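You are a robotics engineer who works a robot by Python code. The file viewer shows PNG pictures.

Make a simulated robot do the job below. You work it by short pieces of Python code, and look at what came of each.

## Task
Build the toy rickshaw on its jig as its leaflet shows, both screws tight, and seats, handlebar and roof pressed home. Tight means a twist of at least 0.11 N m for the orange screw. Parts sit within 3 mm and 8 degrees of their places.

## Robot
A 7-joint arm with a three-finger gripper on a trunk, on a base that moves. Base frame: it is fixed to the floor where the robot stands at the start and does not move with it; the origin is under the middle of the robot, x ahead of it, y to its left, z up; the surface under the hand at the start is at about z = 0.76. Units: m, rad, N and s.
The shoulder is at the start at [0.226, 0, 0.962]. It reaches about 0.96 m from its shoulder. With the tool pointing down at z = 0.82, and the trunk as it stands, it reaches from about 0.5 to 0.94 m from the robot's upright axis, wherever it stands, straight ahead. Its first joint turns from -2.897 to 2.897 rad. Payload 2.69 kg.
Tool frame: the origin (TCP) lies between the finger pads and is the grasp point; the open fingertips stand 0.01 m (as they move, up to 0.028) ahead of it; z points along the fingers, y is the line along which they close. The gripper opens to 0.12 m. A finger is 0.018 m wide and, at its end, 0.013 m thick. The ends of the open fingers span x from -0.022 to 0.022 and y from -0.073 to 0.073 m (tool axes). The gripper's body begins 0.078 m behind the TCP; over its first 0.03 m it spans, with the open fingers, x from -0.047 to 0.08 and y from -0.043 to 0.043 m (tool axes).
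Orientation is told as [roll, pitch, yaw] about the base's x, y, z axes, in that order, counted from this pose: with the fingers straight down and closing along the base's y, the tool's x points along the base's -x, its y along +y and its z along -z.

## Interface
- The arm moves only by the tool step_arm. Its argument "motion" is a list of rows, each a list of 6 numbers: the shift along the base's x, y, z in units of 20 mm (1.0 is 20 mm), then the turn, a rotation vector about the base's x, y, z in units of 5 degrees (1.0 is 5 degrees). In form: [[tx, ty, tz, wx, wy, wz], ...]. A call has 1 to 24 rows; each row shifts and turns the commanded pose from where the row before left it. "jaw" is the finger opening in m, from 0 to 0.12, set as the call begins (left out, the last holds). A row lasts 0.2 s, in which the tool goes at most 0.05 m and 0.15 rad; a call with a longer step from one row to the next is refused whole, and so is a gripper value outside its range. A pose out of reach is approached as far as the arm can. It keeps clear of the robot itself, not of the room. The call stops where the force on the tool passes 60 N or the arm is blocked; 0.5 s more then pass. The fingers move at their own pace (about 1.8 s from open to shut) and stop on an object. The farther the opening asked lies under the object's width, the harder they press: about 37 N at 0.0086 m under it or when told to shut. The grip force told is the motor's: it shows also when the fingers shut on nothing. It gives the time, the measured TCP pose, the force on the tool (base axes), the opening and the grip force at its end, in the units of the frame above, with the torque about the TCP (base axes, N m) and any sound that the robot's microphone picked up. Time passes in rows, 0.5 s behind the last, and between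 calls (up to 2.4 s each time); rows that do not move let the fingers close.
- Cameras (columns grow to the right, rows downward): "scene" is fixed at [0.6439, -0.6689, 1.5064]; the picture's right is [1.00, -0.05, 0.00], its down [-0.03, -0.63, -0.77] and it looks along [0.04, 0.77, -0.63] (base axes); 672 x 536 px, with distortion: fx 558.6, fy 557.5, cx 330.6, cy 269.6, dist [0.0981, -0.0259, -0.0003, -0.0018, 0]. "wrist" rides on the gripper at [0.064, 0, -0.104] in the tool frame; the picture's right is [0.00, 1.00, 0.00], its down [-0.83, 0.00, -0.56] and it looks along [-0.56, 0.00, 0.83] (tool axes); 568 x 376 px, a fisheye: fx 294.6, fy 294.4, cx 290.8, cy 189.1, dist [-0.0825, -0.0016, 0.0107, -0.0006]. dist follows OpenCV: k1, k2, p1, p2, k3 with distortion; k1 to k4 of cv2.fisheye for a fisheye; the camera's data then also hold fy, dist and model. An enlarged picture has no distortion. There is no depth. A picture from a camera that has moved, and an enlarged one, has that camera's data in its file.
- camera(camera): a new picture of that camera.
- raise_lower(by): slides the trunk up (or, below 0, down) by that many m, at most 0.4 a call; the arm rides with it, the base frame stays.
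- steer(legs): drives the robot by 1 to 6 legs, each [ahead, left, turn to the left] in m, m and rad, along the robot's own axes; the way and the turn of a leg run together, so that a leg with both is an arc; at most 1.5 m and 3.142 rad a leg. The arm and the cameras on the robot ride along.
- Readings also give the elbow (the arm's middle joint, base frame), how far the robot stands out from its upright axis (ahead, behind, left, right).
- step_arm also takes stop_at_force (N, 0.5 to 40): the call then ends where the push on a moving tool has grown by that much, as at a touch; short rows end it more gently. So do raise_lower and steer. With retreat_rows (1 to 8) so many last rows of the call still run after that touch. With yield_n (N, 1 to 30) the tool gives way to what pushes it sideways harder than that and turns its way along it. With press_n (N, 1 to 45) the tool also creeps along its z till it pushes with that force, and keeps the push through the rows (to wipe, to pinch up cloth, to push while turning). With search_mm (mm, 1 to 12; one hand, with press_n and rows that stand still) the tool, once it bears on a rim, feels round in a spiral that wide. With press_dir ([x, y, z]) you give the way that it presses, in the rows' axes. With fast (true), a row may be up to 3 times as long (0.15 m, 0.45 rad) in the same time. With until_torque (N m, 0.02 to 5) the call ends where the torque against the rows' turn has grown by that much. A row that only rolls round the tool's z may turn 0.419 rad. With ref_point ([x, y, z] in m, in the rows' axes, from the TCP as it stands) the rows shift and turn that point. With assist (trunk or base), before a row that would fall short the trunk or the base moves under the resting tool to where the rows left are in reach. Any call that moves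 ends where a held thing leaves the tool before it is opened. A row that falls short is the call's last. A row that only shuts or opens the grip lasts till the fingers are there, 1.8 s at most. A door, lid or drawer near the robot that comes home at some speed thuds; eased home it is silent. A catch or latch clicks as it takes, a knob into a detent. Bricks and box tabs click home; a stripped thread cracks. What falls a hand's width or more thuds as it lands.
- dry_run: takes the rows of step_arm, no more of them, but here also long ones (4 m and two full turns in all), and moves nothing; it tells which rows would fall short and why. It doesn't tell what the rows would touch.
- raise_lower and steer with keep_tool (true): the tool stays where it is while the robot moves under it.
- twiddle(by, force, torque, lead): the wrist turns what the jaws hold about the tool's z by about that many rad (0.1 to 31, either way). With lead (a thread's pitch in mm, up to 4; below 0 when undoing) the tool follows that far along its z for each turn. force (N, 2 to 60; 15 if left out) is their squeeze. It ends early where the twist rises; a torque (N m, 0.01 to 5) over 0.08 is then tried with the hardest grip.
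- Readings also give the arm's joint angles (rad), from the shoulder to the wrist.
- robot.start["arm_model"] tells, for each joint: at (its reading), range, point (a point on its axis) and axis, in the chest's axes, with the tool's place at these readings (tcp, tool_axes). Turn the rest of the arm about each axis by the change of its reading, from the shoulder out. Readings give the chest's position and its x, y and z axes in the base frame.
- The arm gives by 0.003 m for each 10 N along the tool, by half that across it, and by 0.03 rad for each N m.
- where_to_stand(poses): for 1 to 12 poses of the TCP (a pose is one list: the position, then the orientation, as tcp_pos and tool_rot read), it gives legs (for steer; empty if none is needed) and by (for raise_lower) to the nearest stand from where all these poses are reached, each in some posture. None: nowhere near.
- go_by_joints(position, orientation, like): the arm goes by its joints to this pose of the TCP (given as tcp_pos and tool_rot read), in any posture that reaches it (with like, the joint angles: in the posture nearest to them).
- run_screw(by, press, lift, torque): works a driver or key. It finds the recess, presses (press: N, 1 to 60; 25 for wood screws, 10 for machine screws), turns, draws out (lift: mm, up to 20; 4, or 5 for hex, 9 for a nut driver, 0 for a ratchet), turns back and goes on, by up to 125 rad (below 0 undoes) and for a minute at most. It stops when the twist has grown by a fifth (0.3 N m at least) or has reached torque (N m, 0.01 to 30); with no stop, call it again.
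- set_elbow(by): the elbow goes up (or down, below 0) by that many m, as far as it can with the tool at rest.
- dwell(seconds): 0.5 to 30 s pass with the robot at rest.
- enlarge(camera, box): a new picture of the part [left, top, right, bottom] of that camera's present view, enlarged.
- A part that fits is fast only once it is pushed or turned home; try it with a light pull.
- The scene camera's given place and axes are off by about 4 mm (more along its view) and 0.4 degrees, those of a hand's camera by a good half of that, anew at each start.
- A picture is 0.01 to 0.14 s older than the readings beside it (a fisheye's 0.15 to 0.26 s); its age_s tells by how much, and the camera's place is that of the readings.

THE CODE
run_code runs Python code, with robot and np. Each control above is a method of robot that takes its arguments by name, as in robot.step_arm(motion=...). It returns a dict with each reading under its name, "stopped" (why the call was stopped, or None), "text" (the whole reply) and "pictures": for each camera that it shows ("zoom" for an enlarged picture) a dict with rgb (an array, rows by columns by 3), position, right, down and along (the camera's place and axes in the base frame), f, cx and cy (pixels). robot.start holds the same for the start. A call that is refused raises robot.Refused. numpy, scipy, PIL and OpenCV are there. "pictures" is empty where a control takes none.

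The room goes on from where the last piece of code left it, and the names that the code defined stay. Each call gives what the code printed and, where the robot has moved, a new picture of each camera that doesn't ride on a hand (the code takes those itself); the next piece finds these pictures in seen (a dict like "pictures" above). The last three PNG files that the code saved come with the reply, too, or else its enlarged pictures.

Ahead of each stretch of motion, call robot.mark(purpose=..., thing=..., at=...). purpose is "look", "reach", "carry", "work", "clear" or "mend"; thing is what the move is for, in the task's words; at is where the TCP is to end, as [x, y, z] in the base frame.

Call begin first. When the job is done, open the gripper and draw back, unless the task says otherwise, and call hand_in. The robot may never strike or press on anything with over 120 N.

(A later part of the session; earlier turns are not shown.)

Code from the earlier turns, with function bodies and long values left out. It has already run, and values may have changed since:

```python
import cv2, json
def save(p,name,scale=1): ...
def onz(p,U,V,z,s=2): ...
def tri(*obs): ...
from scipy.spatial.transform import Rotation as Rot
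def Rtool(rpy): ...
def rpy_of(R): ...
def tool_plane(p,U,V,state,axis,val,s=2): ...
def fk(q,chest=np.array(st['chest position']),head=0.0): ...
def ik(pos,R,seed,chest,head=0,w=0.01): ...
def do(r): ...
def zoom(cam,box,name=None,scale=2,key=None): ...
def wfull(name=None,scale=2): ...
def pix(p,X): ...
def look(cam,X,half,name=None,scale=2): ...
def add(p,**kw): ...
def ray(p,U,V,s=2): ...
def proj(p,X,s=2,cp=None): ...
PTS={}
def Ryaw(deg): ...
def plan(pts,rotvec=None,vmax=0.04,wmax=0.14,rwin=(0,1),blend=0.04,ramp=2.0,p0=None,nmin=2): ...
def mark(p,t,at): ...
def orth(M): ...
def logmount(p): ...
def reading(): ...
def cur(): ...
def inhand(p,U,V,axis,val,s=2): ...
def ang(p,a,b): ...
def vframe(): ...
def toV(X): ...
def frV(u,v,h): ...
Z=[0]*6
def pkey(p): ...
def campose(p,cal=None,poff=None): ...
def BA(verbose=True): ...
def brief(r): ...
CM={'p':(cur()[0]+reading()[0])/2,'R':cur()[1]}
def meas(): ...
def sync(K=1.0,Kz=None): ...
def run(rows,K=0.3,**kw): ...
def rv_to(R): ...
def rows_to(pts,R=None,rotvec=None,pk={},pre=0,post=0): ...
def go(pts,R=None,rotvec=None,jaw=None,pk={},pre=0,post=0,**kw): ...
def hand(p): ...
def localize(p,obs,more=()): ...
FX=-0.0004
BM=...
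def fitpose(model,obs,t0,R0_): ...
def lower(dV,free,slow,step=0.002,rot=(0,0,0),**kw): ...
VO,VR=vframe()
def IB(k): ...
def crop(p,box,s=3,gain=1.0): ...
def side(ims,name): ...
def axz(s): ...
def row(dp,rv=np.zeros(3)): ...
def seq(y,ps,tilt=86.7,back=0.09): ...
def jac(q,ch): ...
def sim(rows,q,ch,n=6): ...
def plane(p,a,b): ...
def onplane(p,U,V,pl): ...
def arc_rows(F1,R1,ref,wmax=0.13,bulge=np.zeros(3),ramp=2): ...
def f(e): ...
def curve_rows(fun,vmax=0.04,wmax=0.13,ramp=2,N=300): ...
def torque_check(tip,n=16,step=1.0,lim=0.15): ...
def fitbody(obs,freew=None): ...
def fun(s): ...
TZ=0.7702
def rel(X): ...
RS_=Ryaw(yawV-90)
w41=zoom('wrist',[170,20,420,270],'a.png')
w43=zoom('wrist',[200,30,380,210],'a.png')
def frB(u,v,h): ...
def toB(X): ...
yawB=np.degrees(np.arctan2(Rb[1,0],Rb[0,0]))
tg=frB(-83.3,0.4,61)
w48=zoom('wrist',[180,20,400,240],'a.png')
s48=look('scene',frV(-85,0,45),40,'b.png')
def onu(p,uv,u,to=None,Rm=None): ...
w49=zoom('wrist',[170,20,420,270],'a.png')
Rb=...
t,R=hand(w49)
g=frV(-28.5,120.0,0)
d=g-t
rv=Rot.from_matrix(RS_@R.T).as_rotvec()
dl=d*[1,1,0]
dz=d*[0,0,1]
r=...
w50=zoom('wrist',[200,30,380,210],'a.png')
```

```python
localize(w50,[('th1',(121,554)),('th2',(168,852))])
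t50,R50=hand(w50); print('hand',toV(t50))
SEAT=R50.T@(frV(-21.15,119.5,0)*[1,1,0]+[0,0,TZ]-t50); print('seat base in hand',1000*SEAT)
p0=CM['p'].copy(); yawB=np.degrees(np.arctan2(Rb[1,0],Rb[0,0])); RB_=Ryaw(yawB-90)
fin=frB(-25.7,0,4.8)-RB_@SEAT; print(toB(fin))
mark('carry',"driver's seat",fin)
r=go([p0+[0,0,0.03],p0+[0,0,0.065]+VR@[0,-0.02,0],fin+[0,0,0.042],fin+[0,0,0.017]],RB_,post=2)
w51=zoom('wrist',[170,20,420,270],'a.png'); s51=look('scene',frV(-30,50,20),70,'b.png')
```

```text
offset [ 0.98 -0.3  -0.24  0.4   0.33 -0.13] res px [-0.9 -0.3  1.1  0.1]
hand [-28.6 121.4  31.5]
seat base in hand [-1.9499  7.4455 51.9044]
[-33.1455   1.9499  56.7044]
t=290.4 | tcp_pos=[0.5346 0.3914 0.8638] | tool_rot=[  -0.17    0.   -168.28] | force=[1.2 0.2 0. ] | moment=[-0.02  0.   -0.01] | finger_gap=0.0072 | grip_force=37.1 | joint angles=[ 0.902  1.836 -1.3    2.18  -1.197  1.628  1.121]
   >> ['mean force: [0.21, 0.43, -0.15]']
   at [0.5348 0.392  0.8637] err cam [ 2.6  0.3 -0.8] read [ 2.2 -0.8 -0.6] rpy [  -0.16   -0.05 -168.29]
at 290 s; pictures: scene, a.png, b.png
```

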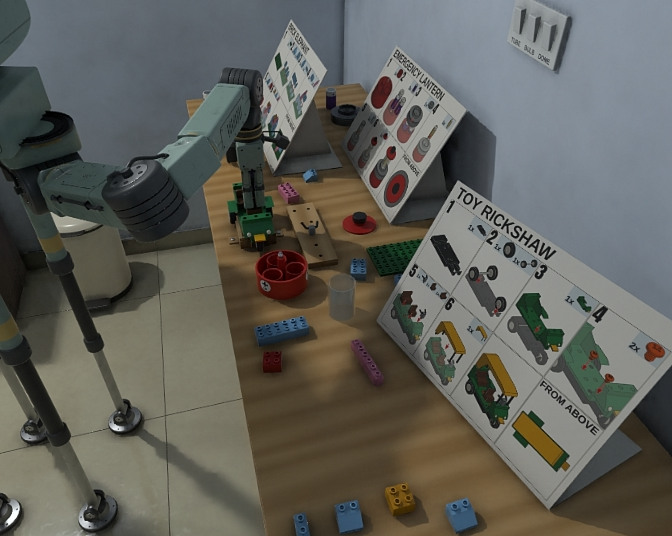

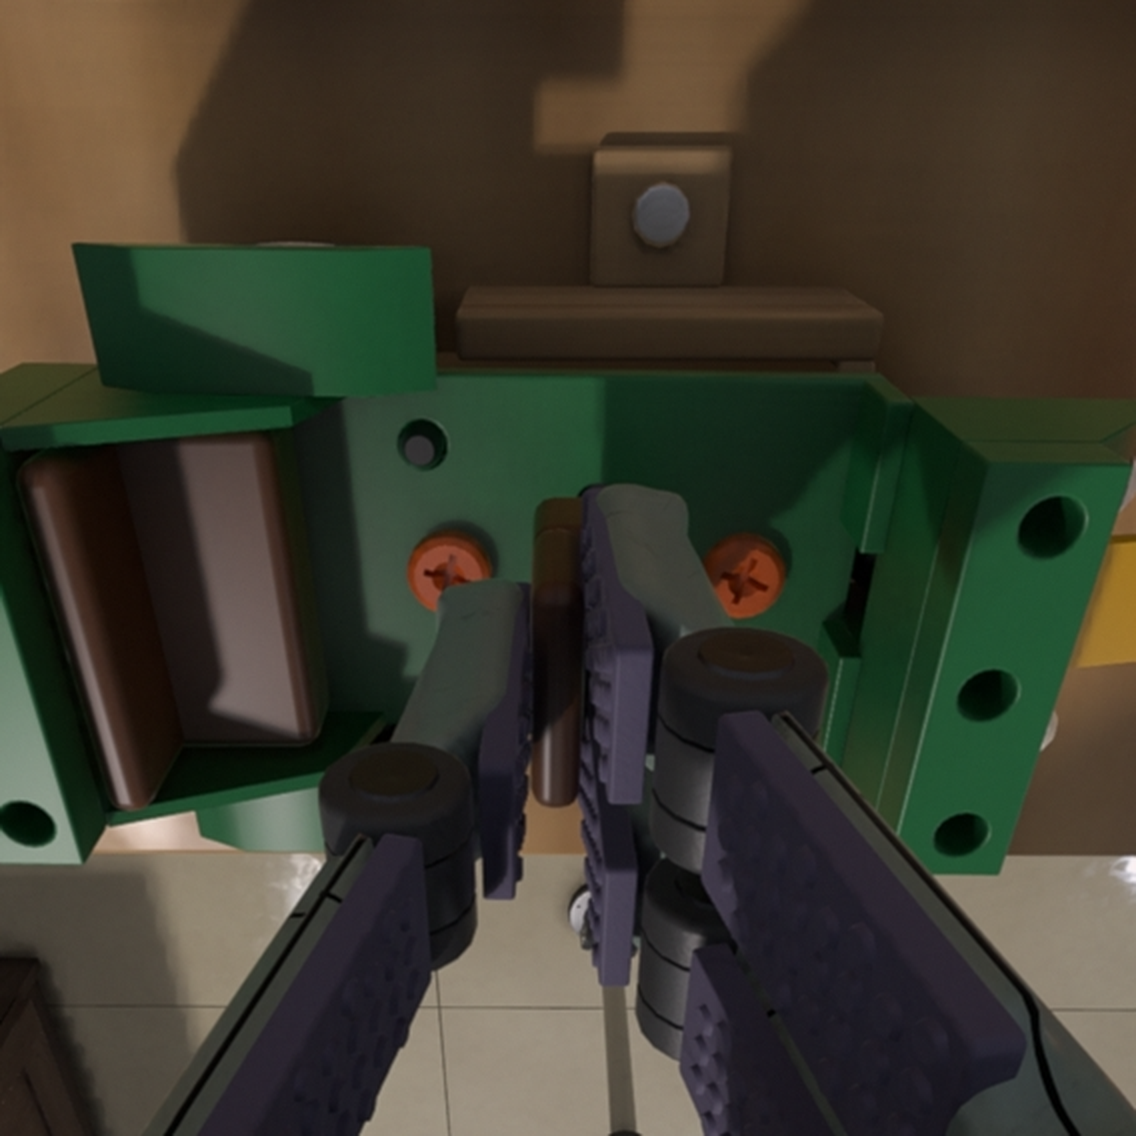

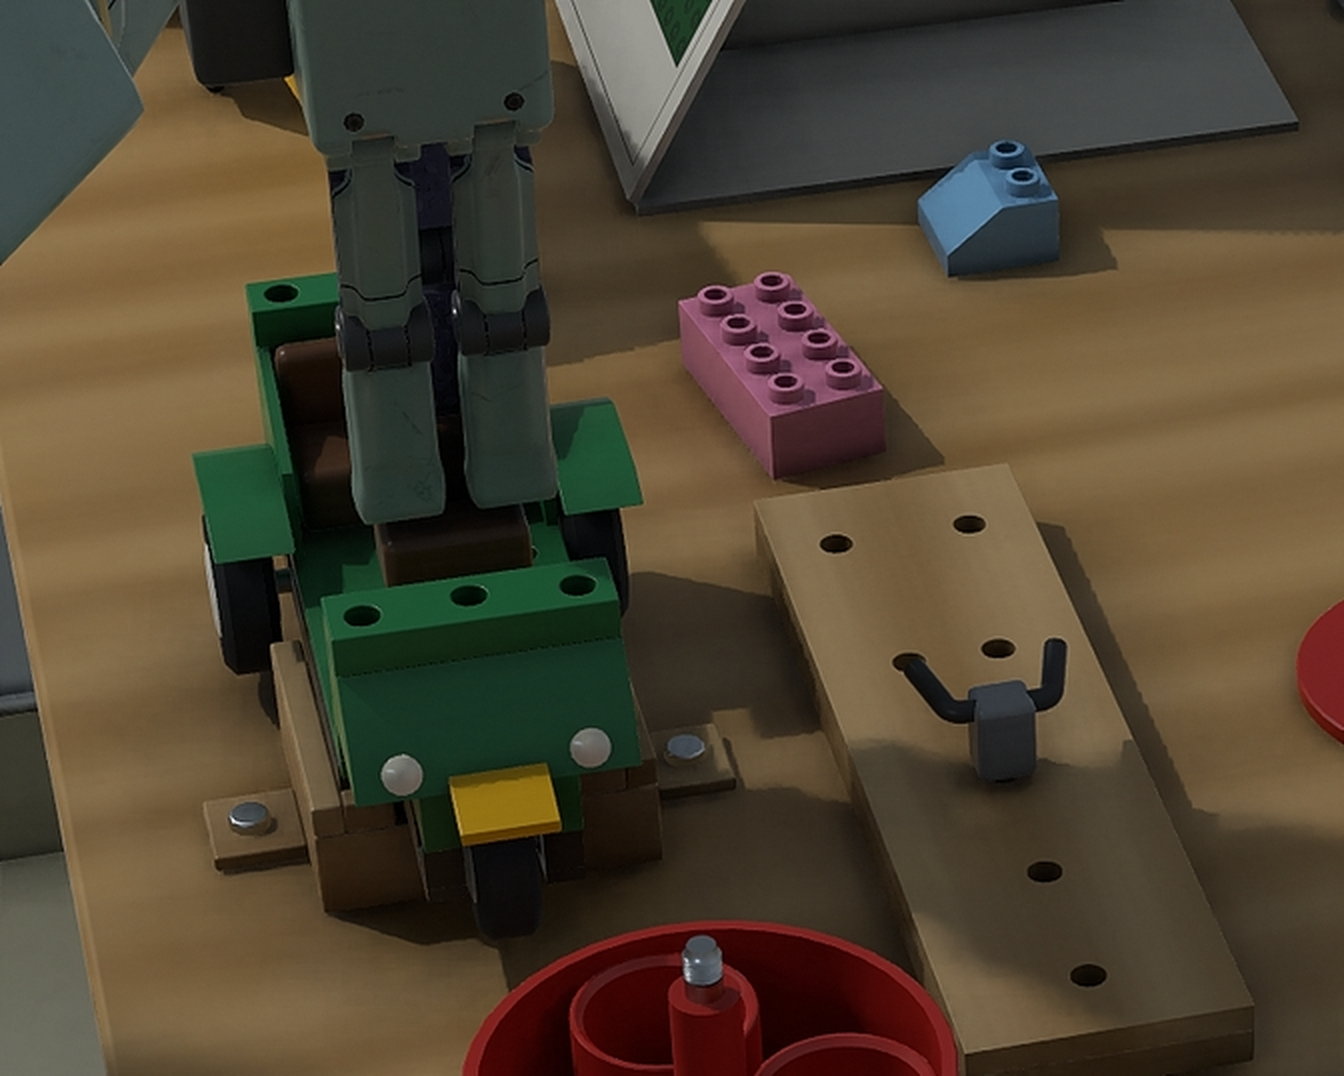

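```python
for n,uv in [('th2',(836,543)),('th1',(969,523.5)),('th3',(998,648)),('th4',(909,661.5)),('th5',(1044.5,871))]: print(n,toV(onz(s51,*uv,TZ)))
tb,Rb=fitbody([(s51,dict(bFp=(361,615),bFc=(469,595),bFm=(577,585),bRp=(281,293))),
  (w51,dict(bRp=(27,823),bpR=(422,444),bFm=(1053,526),bFc=(989,695),bFp=(962,835),bcl1=(986,462),bcl0=(1131,464),bcr0=(998,873),bbr0=(83,862)))],w51)
t,R=hand(w51); yawB=np.degrees(np.arctan2(Rb[1,0],Rb[0,0]))
print('hand in body',toB(t),np.degrees(Rot.from_matrix(Rb.T@R@Ryaw(yawB-90).T@Rb).as_rotvec()))
print('seat base',toB(t+R@SEAT))
print(1000*inhand(w50,590,1028,2,0.0155),1000*inhand(w51,556,804,2,0.0155),1000*inhand(w50,595,570,2,0.049),1000*inhand(w51,559,498,2,0.049))
for uv in [(376,540),(531,540)]: print(onu(s51,uv,-35),onu(s51,uv,-16))
```

```text
th2 [-76.9 103.  -20.5]
th1 [-76.8 136.9 -20.5]
th3 [-21.7 131.  -20.5]
th4 [-21.8 108.9 -20.5]
th5 [ 68.4 120.  -20.5]
body u,v,yaw [-0.2441  0.266 ] -0.5947424317130219 off [-0.7 -0.3 -0.1  0.1 -1.5 -0.3] res [ 1.2 -0.  -0.5 -0.1 -0.4 -0.7 -0.2  0.8 -0.6 -0.2  1.7 -0.7 -2.  -0.3 -0.7 -1.3 -0.6 -1.8  3.2  1.  -0.3  0.6 -0.1  0.7 -0.6  2.1]
hand in body [-32.6327   3.7958  72.8759] [-0.0915  0.2287  0.2667]
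seat base [-25.3853   1.7971  20.9453]
[-17.8839  -0.0825  15.5   ] [-17.7715  -0.0259  15.5   ] [14.5891  0.3037 49.    ] [14.6717  0.3134 49.    ]
[-35.     -14.0446  26.9518] [-16.     -15.5226  39.2798]
[-35.      21.8496  20.965 ] [-16.      19.7304  33.4   ]
at 290 s; pictures: none, as the robot has not moved
```

```python
CM['p'],CM['R']=t.copy(),R.copy()
r=lower((-0.3,-1.9),0.008,0.010,0.00125,rot=(0,0,-0.27),stop_at_force=4)
w52=zoom('wrist',[170,20,420,270],'a.png'); s52=look('scene',frV(-30,0,30),40,'b.png'); print(toB(meas()[0]))
```

```text
t=293.1 | tcp_pos=[0.5321 0.3925 0.8473] | tool_rot=[  -0.17    0.06 -168.74] | force=[ 0.7 -0.7  0.9] | moment=[-0.07 -0.03  0.01] | finger_gap=0.0072 | grip_force=36.5 | joint angles=[ 0.906  1.822 -1.335  2.206 -1.227  1.604  1.141]
   >> ['heard: snap', "stopped in row 10: the force on the tool changed by as much as was asked; the commanded pose now lies on the row's line, as far along as the tool got"]
[-33.1031   1.3707  56.4091]
at 293 s; pictures: scene, a.png, b.png
```

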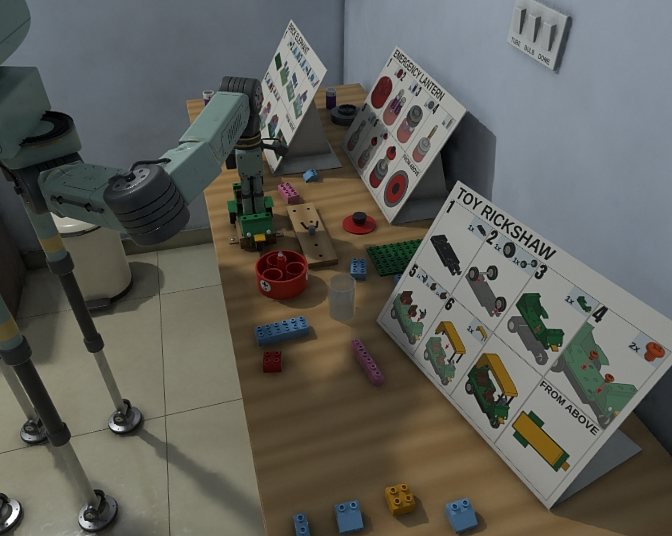

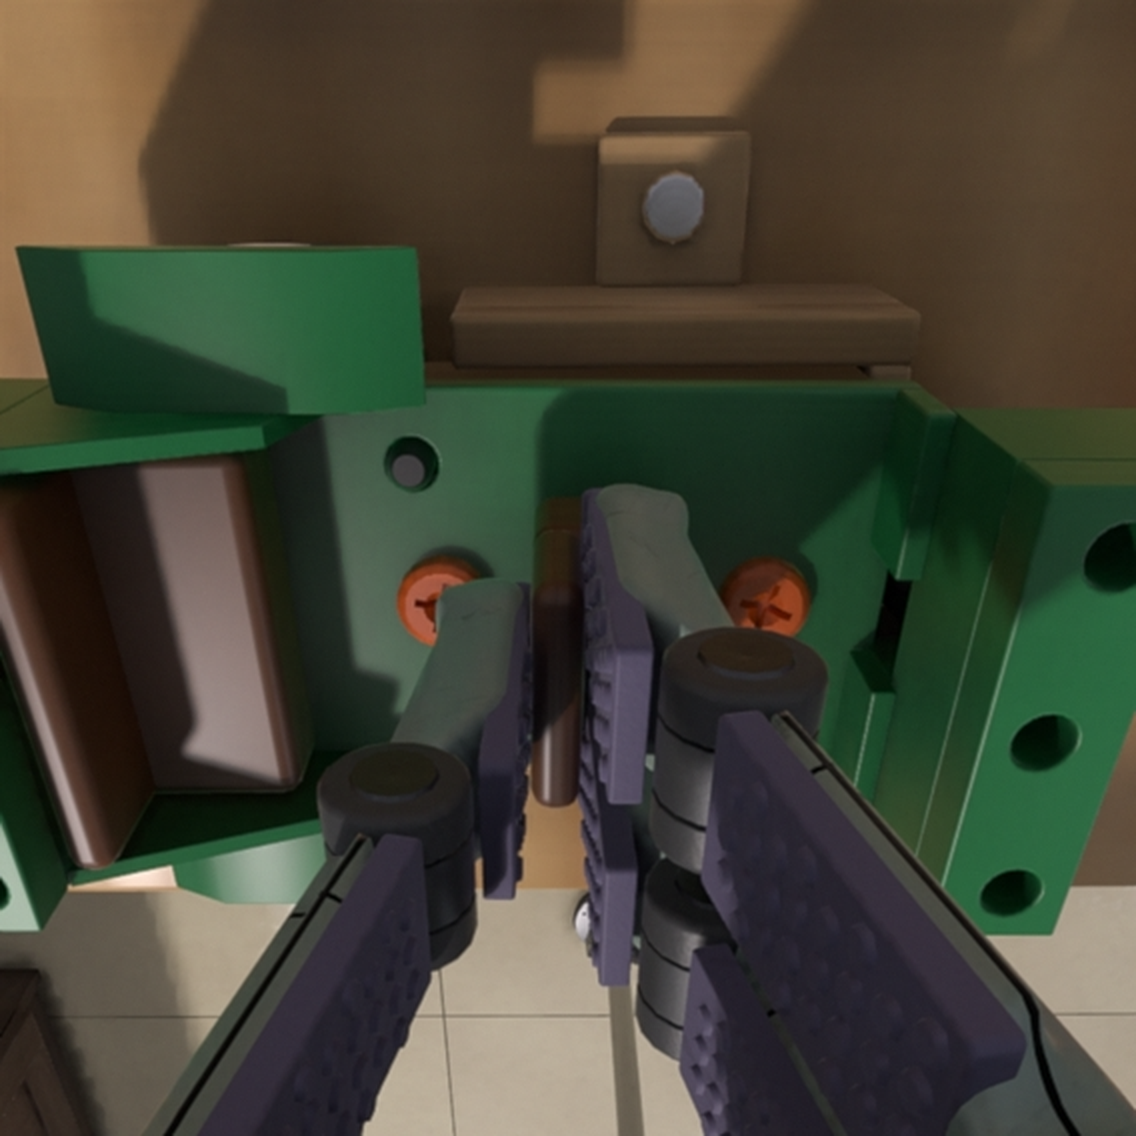

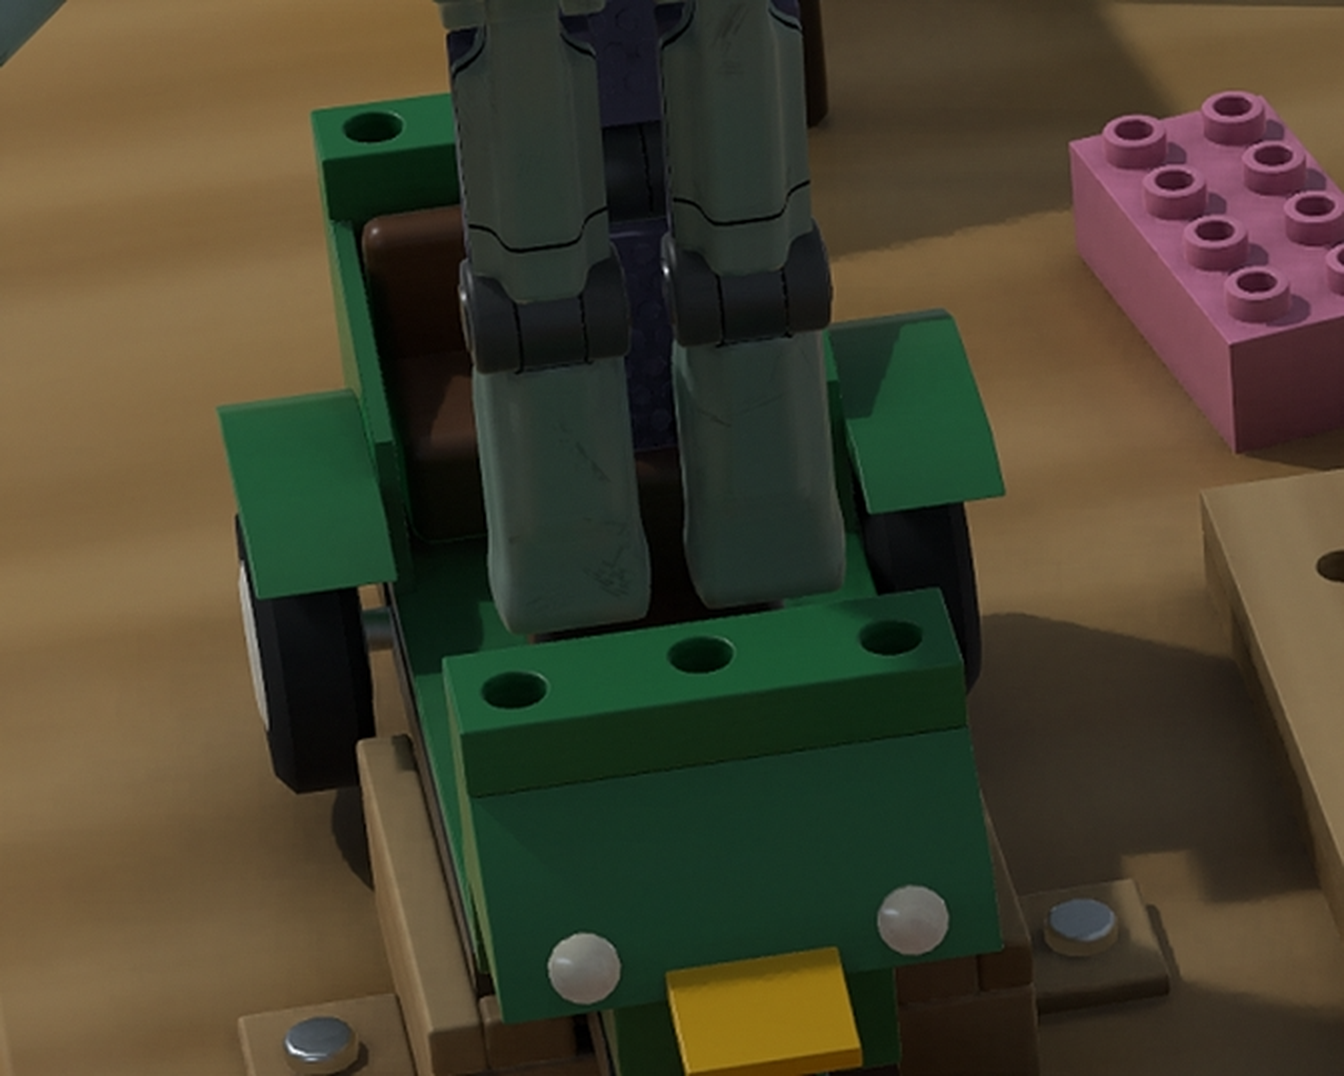

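```python
z0=meas()[0].copy()
mark('work',"driver's seat",z0)
r=run([row([0,0,-0.002]),row([0,0,-0.002]),row([0,0,-0.001]),Z,Z],K=0); print(toB(meas()[0]))
s53a=look('scene',frV(-30,0,30),40); w53a=zoom('wrist',[170,20,420,270])
r=run([row([0,0,0.004]),row([0,0,0.0025]),Z,Z],K=0); print(toB(meas()[0]))
s53=look('scene',frV(-30,0,30),40,'b.png'); w53=zoom('wrist',[170,20,420,270],'a.png')
def shift(a,b,box):
    x0,y0,x1,y1=[v//2 for v in box]; g=lambda p: cv2.cvtColor(p['rgb'],cv2.COLOR_RGB2GRAY).astype(np.float32)
    A=g(a)[y0:y1,x0:x1]; m=25; B=g(b); X0,Y0=max(0,x0-m),max(0,y0-m); c=cv2.matchTemplate(B[Y0:y1+m,X0:x1+m],A,cv2.TM_CCOEFF_NORMED); j,i=np.unravel_index(c.argmax(),c.shape)
    sp=lambda l,m_,r_: 0.5*(l-r_)/(l-2*m_+r_)
    try: dx,dy=sp(*c[j,i-1:i+2]),sp(*c[j-1:j+2,i])
    except Exception: dx=dy=0
    return np.round([2*(i+dx+X0-x0),2*(j+dy+Y0-y0),c.max()],2)
for nm,b in [('rear',(300,90,420,170)),('lampL',(530,920,640,1020)),('lampR',(860,870,970,970)),('finger',(470,240,620,390)),('brick',(1080,90,1300,260))]: print(nm,shift(s52,s53a,b),shift(s52,s53,b))
```

```text
t=294.2 | tcp_pos=[0.532  0.3925 0.8473] | tool_rot=[  -0.17    0.06 -168.74] | force=[ 1.2 -1.  12.9] | moment=[-0.13  0.05  0.  ] | finger_gap=0.0072 | grip_force=36.6 | joint angles=[ 0.904  1.822 -1.337  2.204 -1.229  1.604  1.141]
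   >> ['mean force: [0.19, -0.58, 12.99]']
[-33.1468   1.2765  56.3825]
t=295.1 | tcp_pos=[0.5321 0.3923 0.8474] | tool_rot=[  -0.29    0.06 -168.74] | force=[-1.   0.  -3.2] | moment=[-0.03  0.03  0.03] | finger_gap=0.0072 | grip_force=36.9 | joint angles=[ 0.906  1.824 -1.333  2.206 -1.227  1.602  1.141]
   >> ['mean force: [-0.2, 0.13, -2.63]']
[-32.9237   1.3317  56.5031]
rear [-0.01  0.02  1.  ] [0.23 0.27 1.  ]
lampL [-0.02  0.    1.  ] [0.01 0.56 0.99]
lampR [-0.    0.06  1.  ] [-0.08  0.47  0.99]
finger [-0.4  -0.11  0.99] [0.21 0.63 0.98]
brick [-0.01  0.    1.  ] [-0.  0.  1.]
at 295 s; pictures: scene, b.png, a.png
```

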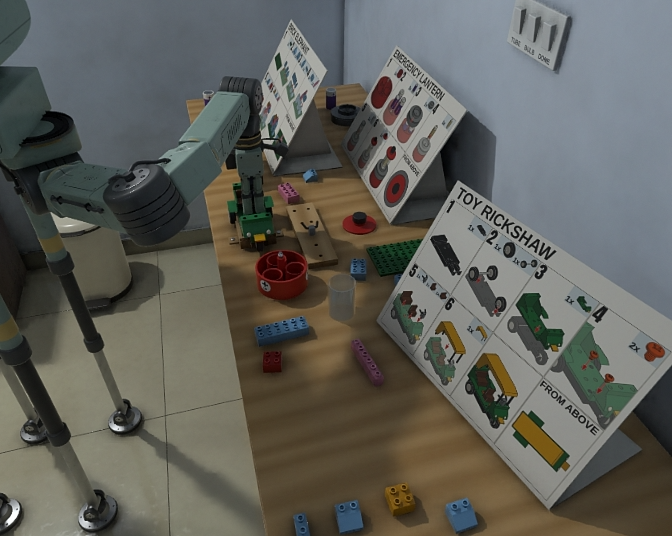

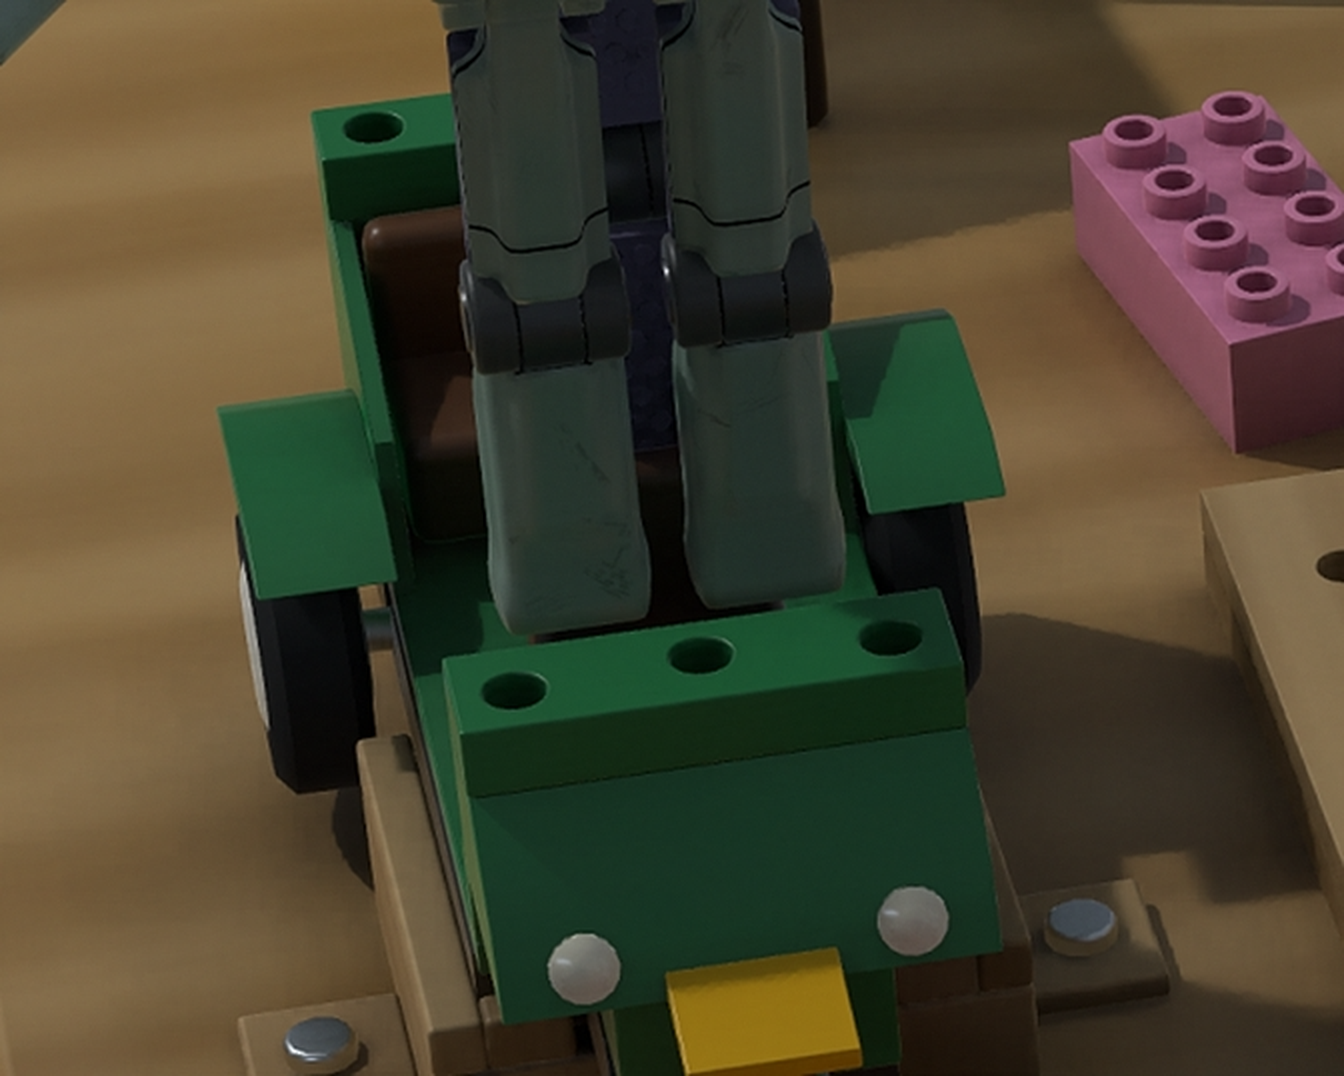

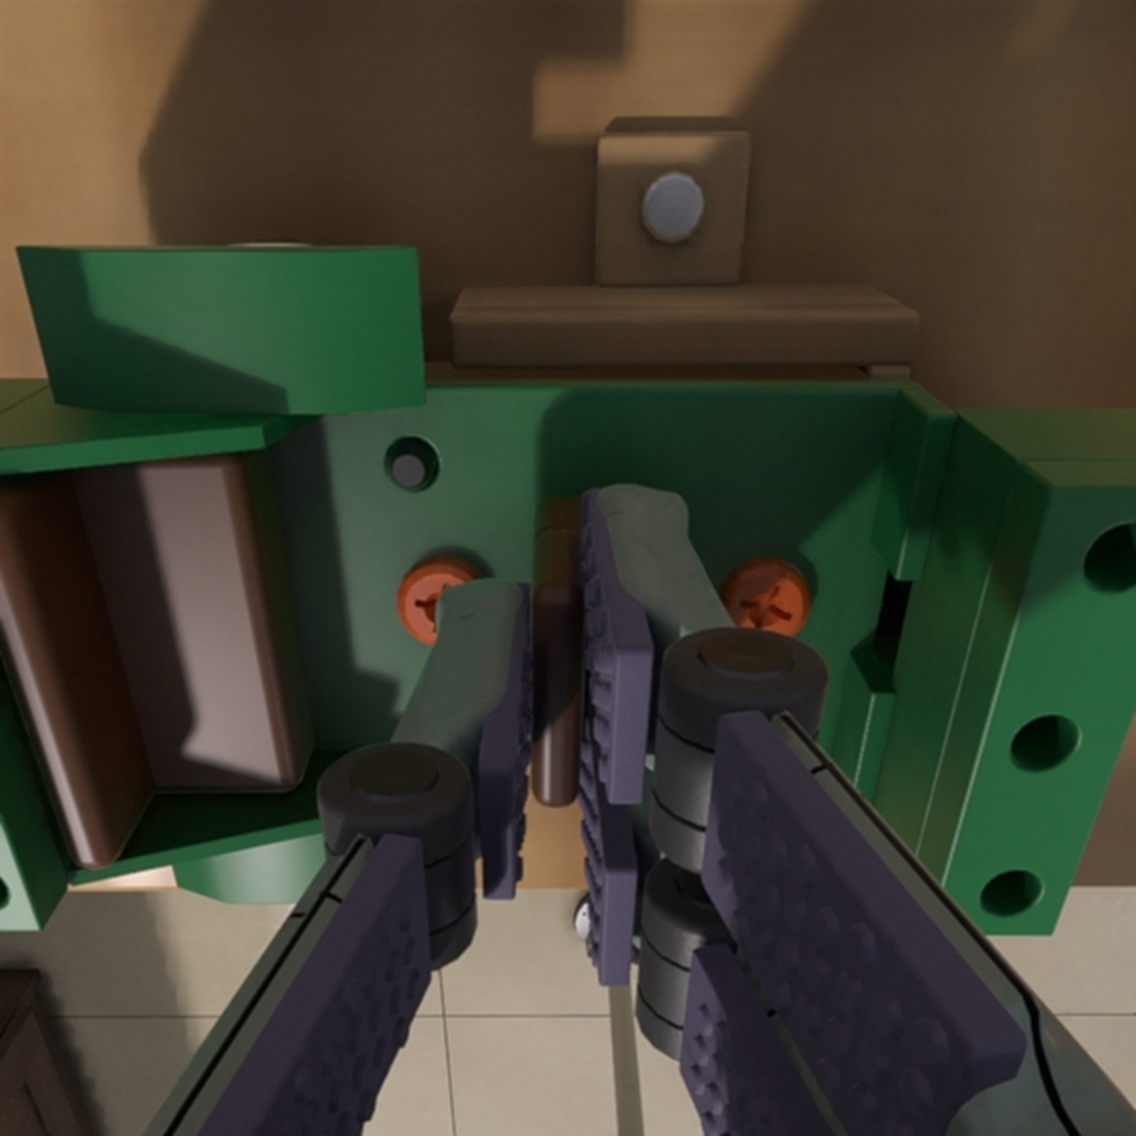

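```python
mark('clear',"driver's seat",z0+[0,0,0.04])
r=run([row([0,0,-0.001])],jaw=0.027); sync(1)
p0=CM['p'].copy(); g=frV(28.8,119.9,0); g[2]=0.834
mark('reach','handlebar',[g[0],g[1],0.8075])
r=go([p0+[0,0,0.05],frV(-15,80,105),g+[0,0,0.03],g],RS_,post=2)
w54=zoom('wrist',[170,20,420,270],'a.png'); s54=look('scene',frV(-10,60,20),70,'b.png')
```

```text
t=295.9 | tcp_pos=[0.5321 0.3919 0.8488] | tool_rot=[  -0.29    0.06 -168.74] | force=[ 1.1  0.  -0.1] | moment=[ 0.   -0.02  0.  ] | finger_gap=0.0271 | grip_force=0.1 | joint angles=[ 0.906  1.824 -1.332  2.204 -1.225  1.604  1.141]
t=298.0 | tcp_pos=[0.6602 0.3553 0.8327] | tool_rot=[   0.17   -0.11 -168.28] | force=[ 0.2  0.5 -0.5] | moment=[0.01 0.05 0.01] | finger_gap=0.0271 | grip_force=0.1 | joint angles=[ 0.817  1.782 -1.459  1.815 -1.34   1.63   0.812]
   >> ['mean force: [0.37, 0.0, -0.44]']
   at [0.6594 0.356  0.8321] err cam [-1.5  0.6 -2.6] read [ 0.1 -0.8 -1.3] rpy [   0.18   -0.11 -168.29]
at 298 s; pictures: scene, a.png, b.png
```

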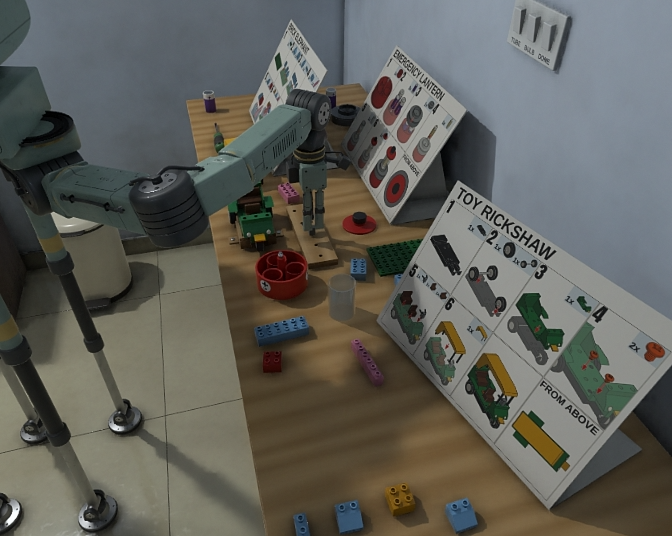

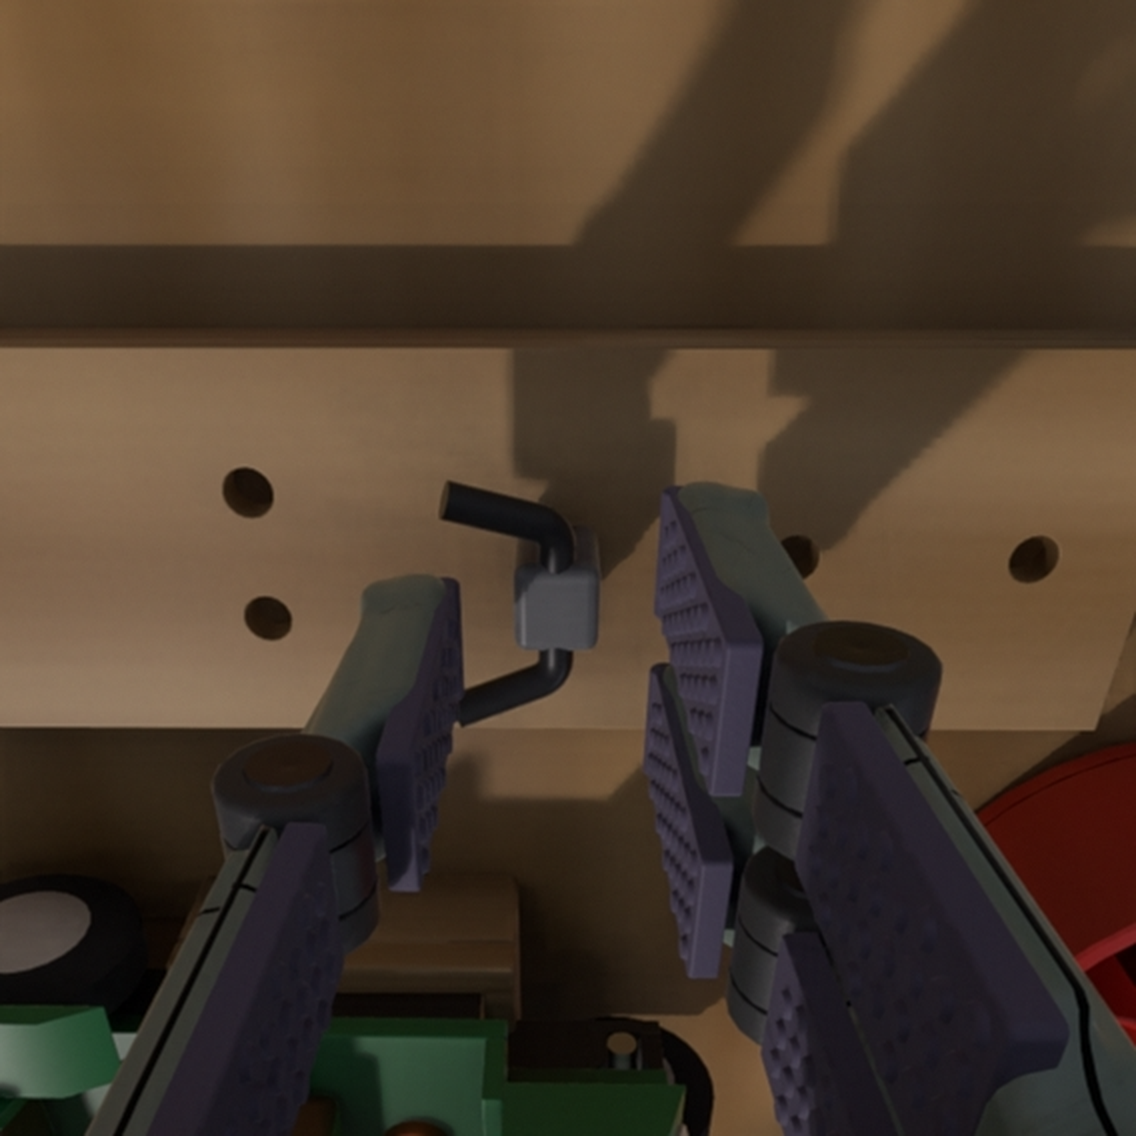

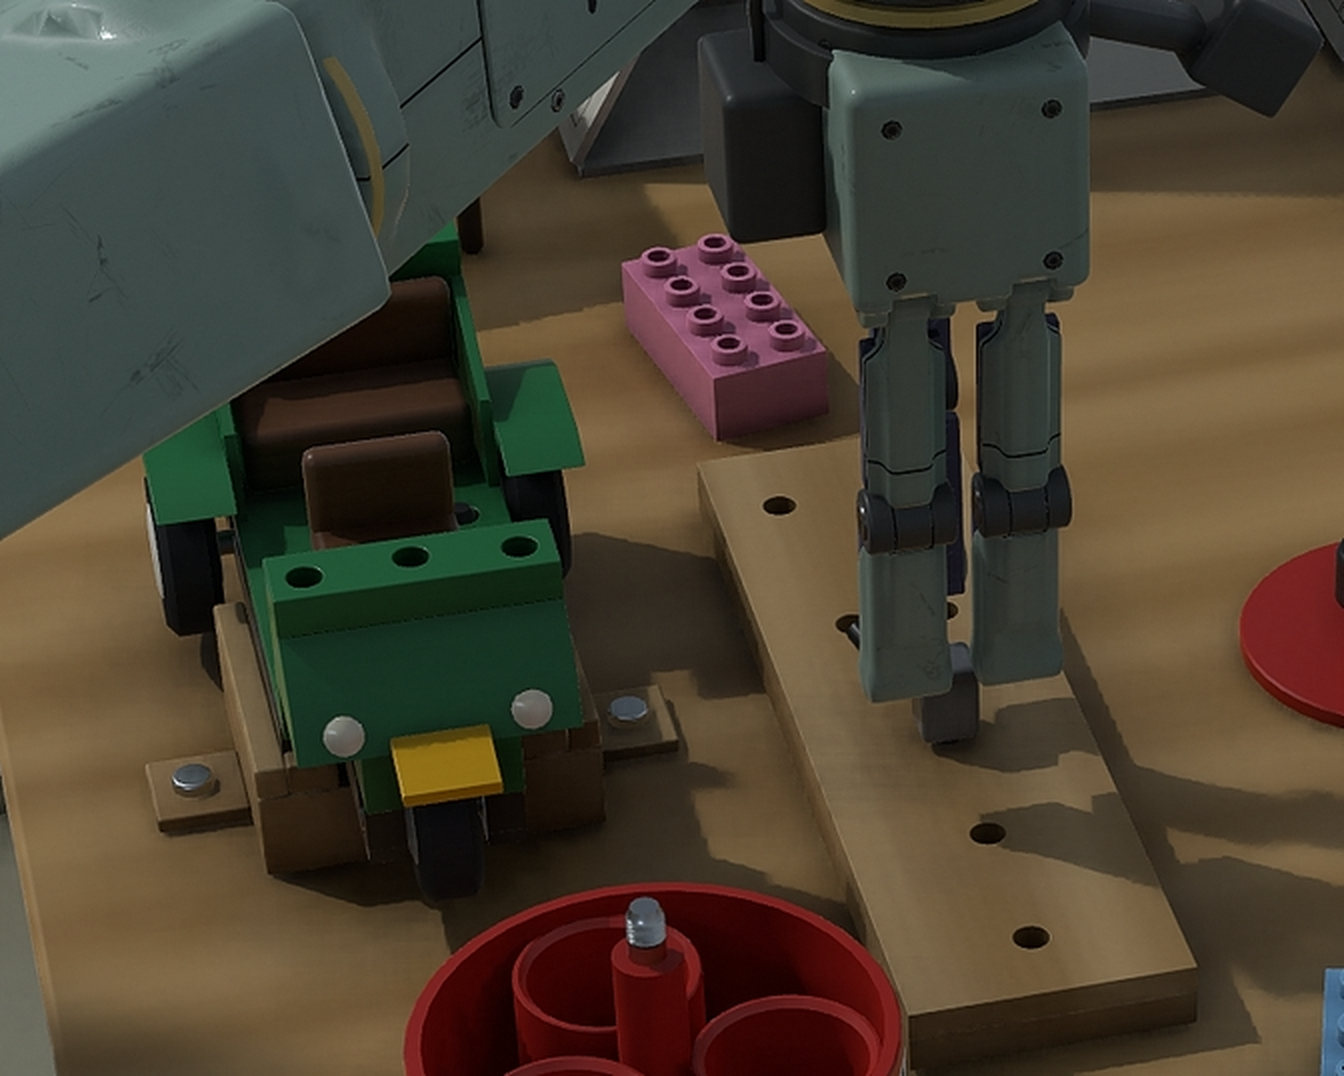

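```python
hT=1000*(TZ-VO[2])
PTS['th3']=frV(-21.15,130.5,hT); PTS['th4']=frV(-21.15,108.4,hT)
x6=toV(onz(s51,1088,975,TZ)); print(x6); PTS['th6']=frV(x6[0]+0.7,x6[1]-0.4,hT)
localize(w54,[('th3',(248,492)),('th4',(267.5,618)),('th6',(1034,559))])
t,R=hand(w54); print('hand',toV(t),np.degrees(rpy_of(R)))
for uv in [(514,590),(600,590),(516,640),(597,640),(575,648),(580,571),(557,610)]:
    X=onz(w54,*uv,0.7915); print(uv,toV(X),1000*R.T@(X-t))
print('bottom edge',toV(onz(w54,583,528,TZ+0.002)))
for uv in [(446,500),(462,710)]: print('handle',toV(onz(w54,*uv,0.7925)))
print(toV(tri((w54,557,610),(w49,899,549))[0]),toV(tri((w54,446,500),(w49,820,448))[0]))
print('finger middle',toV(t+R@[FX,0,0.0323]))
```

```text
[108.5 119.9 -20.5]
offset [ 0.78 -0.38  1.02  0.11  0.57 -0.95] res px [-0.7  0.4  0.2  0.8  0.7 -1.2]
hand [ 28.5 119.3  41.8] [   0.1943   -0.0901 -168.2433]
(514, 590) [ 22.3 122.7   0.8] [ 3.4202 -6.3257 40.8911]
(600, 590) [ 35.1 122.7   0.8] [ 3.4736  6.4796 40.9344]
(516, 640) [ 22.5 114.5   0.8] [-4.7307 -6.1152 40.9046]
(597, 640) [ 34.9 114.5   0.8] [-4.6801  6.3039 40.9467]
(575, 648) [ 31.6 113.2   0.8] [-6.0433  2.9592 40.9375]
(580, 571) [ 32.1 125.6   0.8] [ 6.4369  3.4298 40.9194]
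(557, 610) [ 28.8 119.5   0.8] [ 0.2432  0.1135 40.9179]
bottom edge [ 33.2 125.3 -18.5]
handle [ 13.  136.5   1.8]
handle [ 13.8 102.8   1.8]
[ 28.7 120.    1.9] [ 13.  136.5   1.9]
finger middle [ 28.6 118.8   9.5]
at 298 s; pictures: none, as the robot has not moved
```

```python
CM['p'],CM['R']=t.copy(),R.copy()
dl=VR@[0.0001,0.0007,0]; dz=np.array([0,0,0.8075-t[2]])
r=run([row(dl+dz*.3),row(dz*.35),row(dz*.25),row(dz*.1),Z,Z],jaw=0.019)
w55=zoom('wrist',[170,20,420,270],'a.png'); s55=look('scene',frV(30,119,-5),24,'b.png')
```

```text
t=299.4 | tcp_pos=[0.6604 0.3557 0.8089] | tool_rot=[   0.17    0.   -168.28] | force=[-0.4  0.4  0.3] | moment=[ 0.01 -0.03 -0.03] | finger_gap=0.0192 | grip_force=0.0 | joint angles=[ 0.817  1.745 -1.492  1.831 -1.384  1.604  0.819]
   >> ['mean force: [0.35, -0.07, -0.19]']
at 299 s; pictures: scene, a.png, b.png
```

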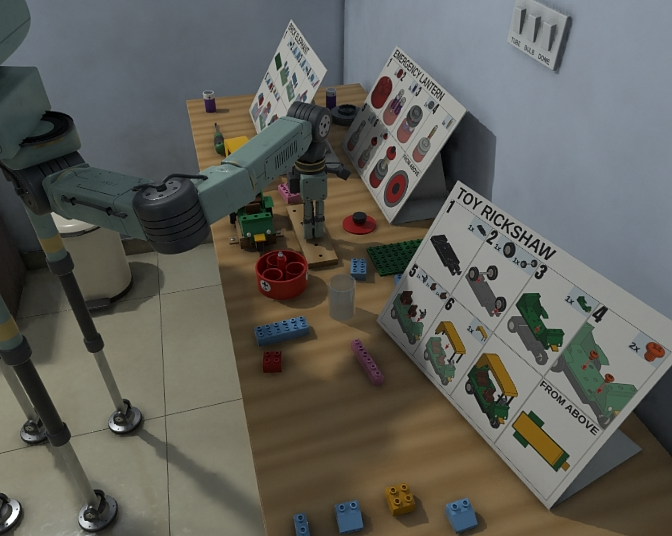

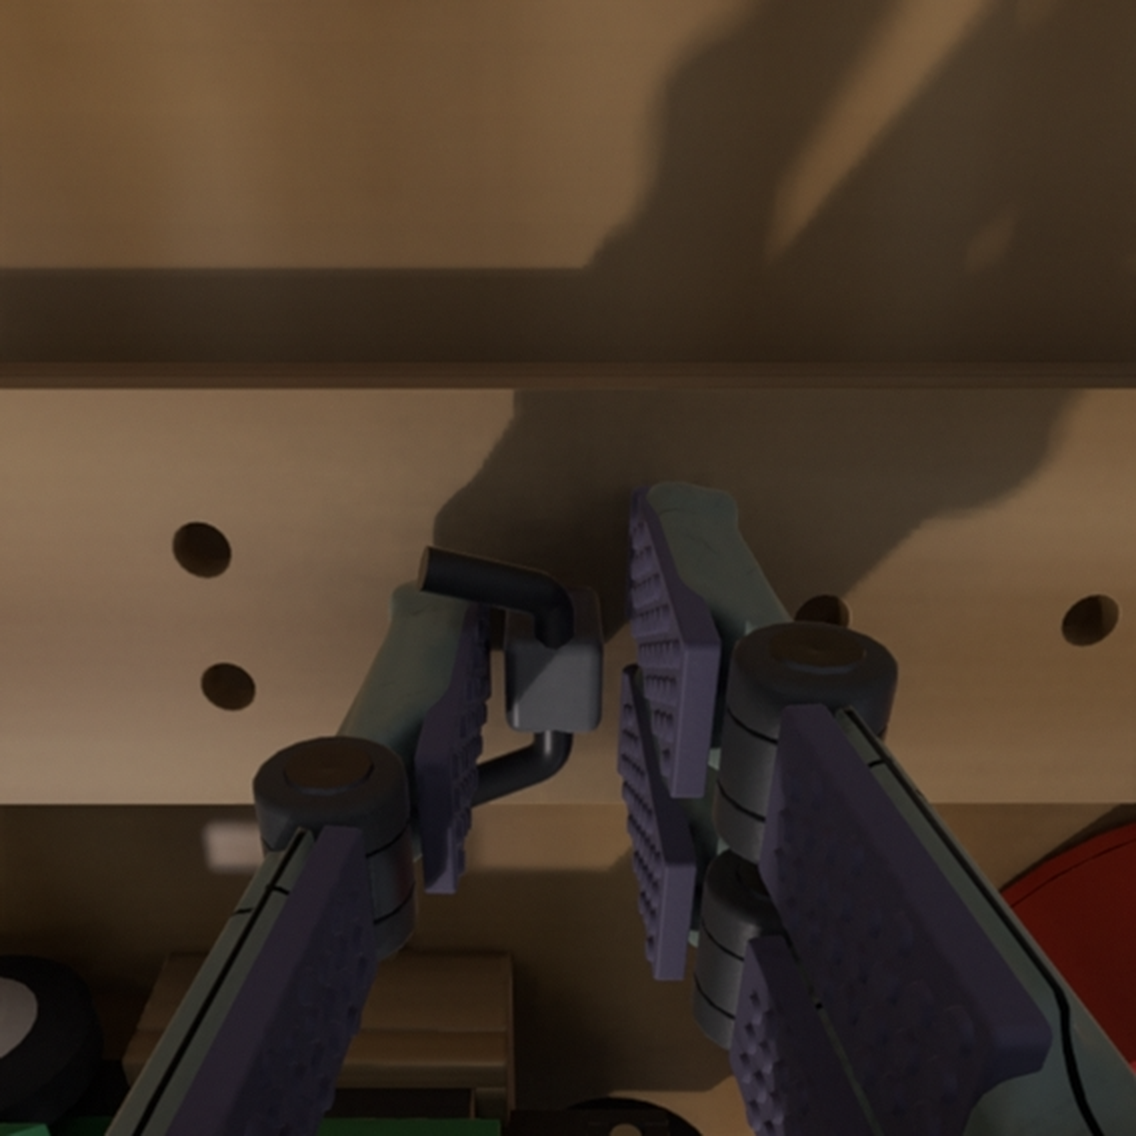

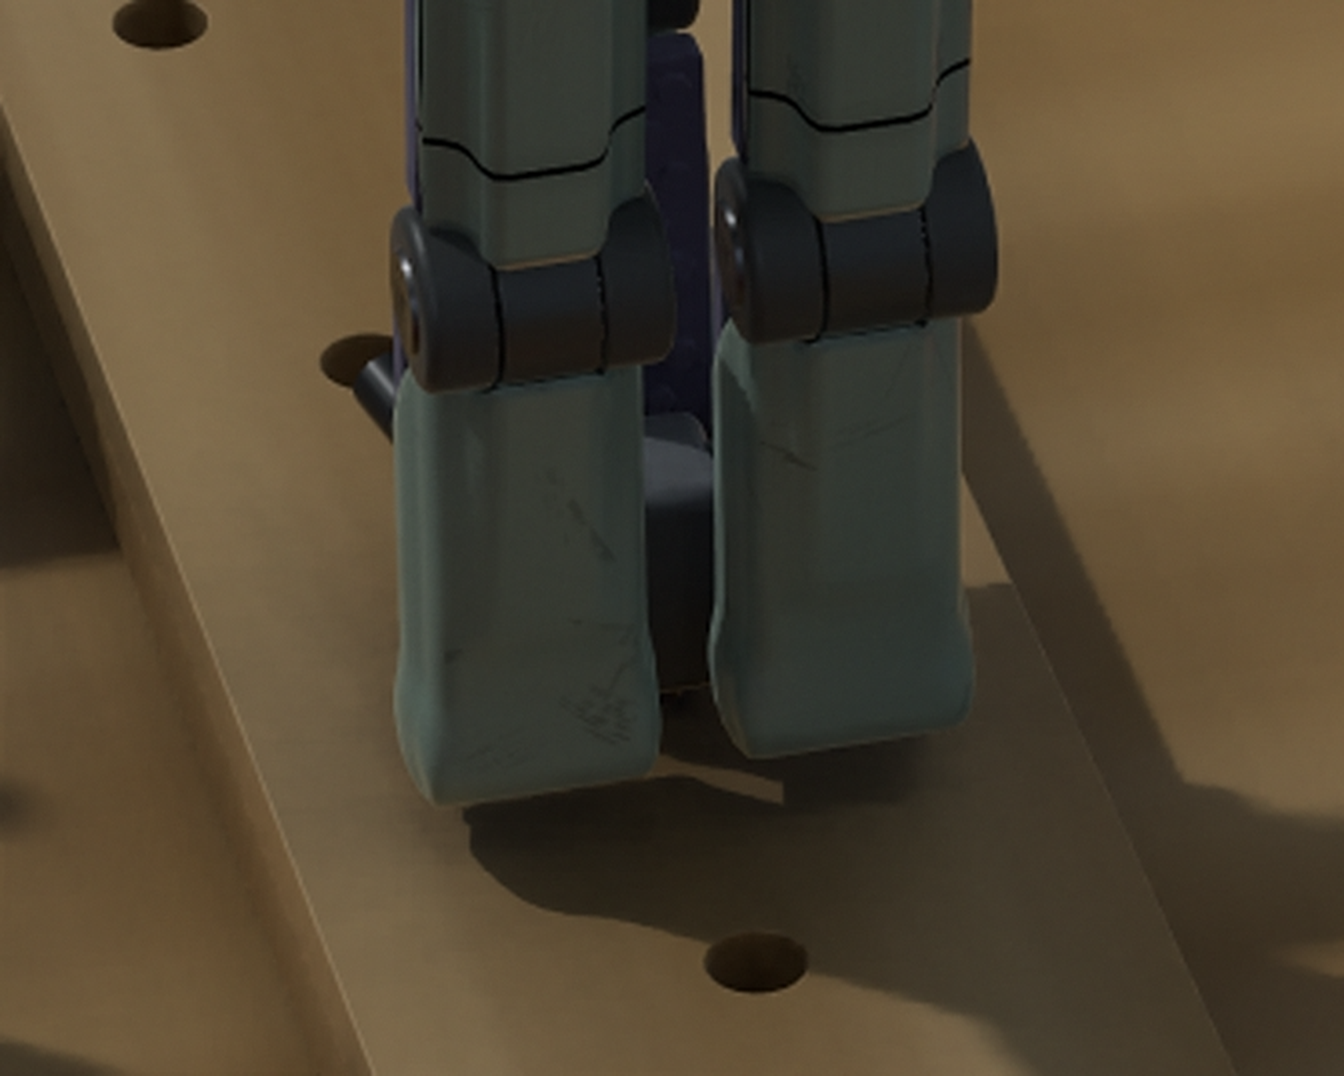

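```python
localize(w55,[('th3',(202,549)),('th4',(228,686)),('th6',(1090,620))])
t,R=hand(w55); print('hand',toV(t),np.degrees(rpy_of(R)))
xs=[]
for uv in [(505,680),(603,680),(580,730),(580,645)]:
    X=onz(w55,*uv,0.7915); xs.append(1000*R.T@(X-t)); print(uv,toV(X),xs[-1])
cx=(xs[2][0]+xs[3][0])/2-1000*FX; cy=(xs[0][1]+xs[1][1])/2; print(cx,cy)
if abs(cx)<0.9 and abs(cy)<1:
    r=run([Z,Z,Z],jaw=0.0065)
    w56=zoom('wrist',[170,20,420,270],'a.png'); s56=look('scene',frV(30,119,-5),24,'b.png')
```

```text
offset [-0.88 -0.48  0.46 -0.37  0.13 -0.05] res px [-0.2  0.   0.3  0.2  0.   0.1]
hand [ 29.6 119.9  18.1] [   0.116    -0.0816 -168.2863]
(505, 680) [ 22.7 120.6   0.8] [ 0.727  -6.9134 17.2388]
(603, 680) [ 35.6 120.6   0.8] [ 0.7876  5.9536 17.2648]
(580, 730) [ 32.7 113.    0.8] [-6.82    3.1161 17.2699]
(580, 645) [ 32.4 125.7   0.8] [ 5.8196  2.8125 17.2512]
-0.10018701540858899 -0.4798958502821469
t=300.7 | tcp_pos=[0.6604 0.3557 0.8088] | tool_rot=[   0.17   -0.11 -168.28] | force=[ 0.3 -0.3  0.3] | moment=[ 0.03  0.   -0.01] | finger_gap=0.0133 | grip_force=21.5 | joint angles=[ 0.817  1.745 -1.492  1.829 -1.384  1.604  0.819]
   >> ['mean force: [-0.04, -0.29, -0.1]']
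at 301 s; pictures: scene, a.png, b.png
```

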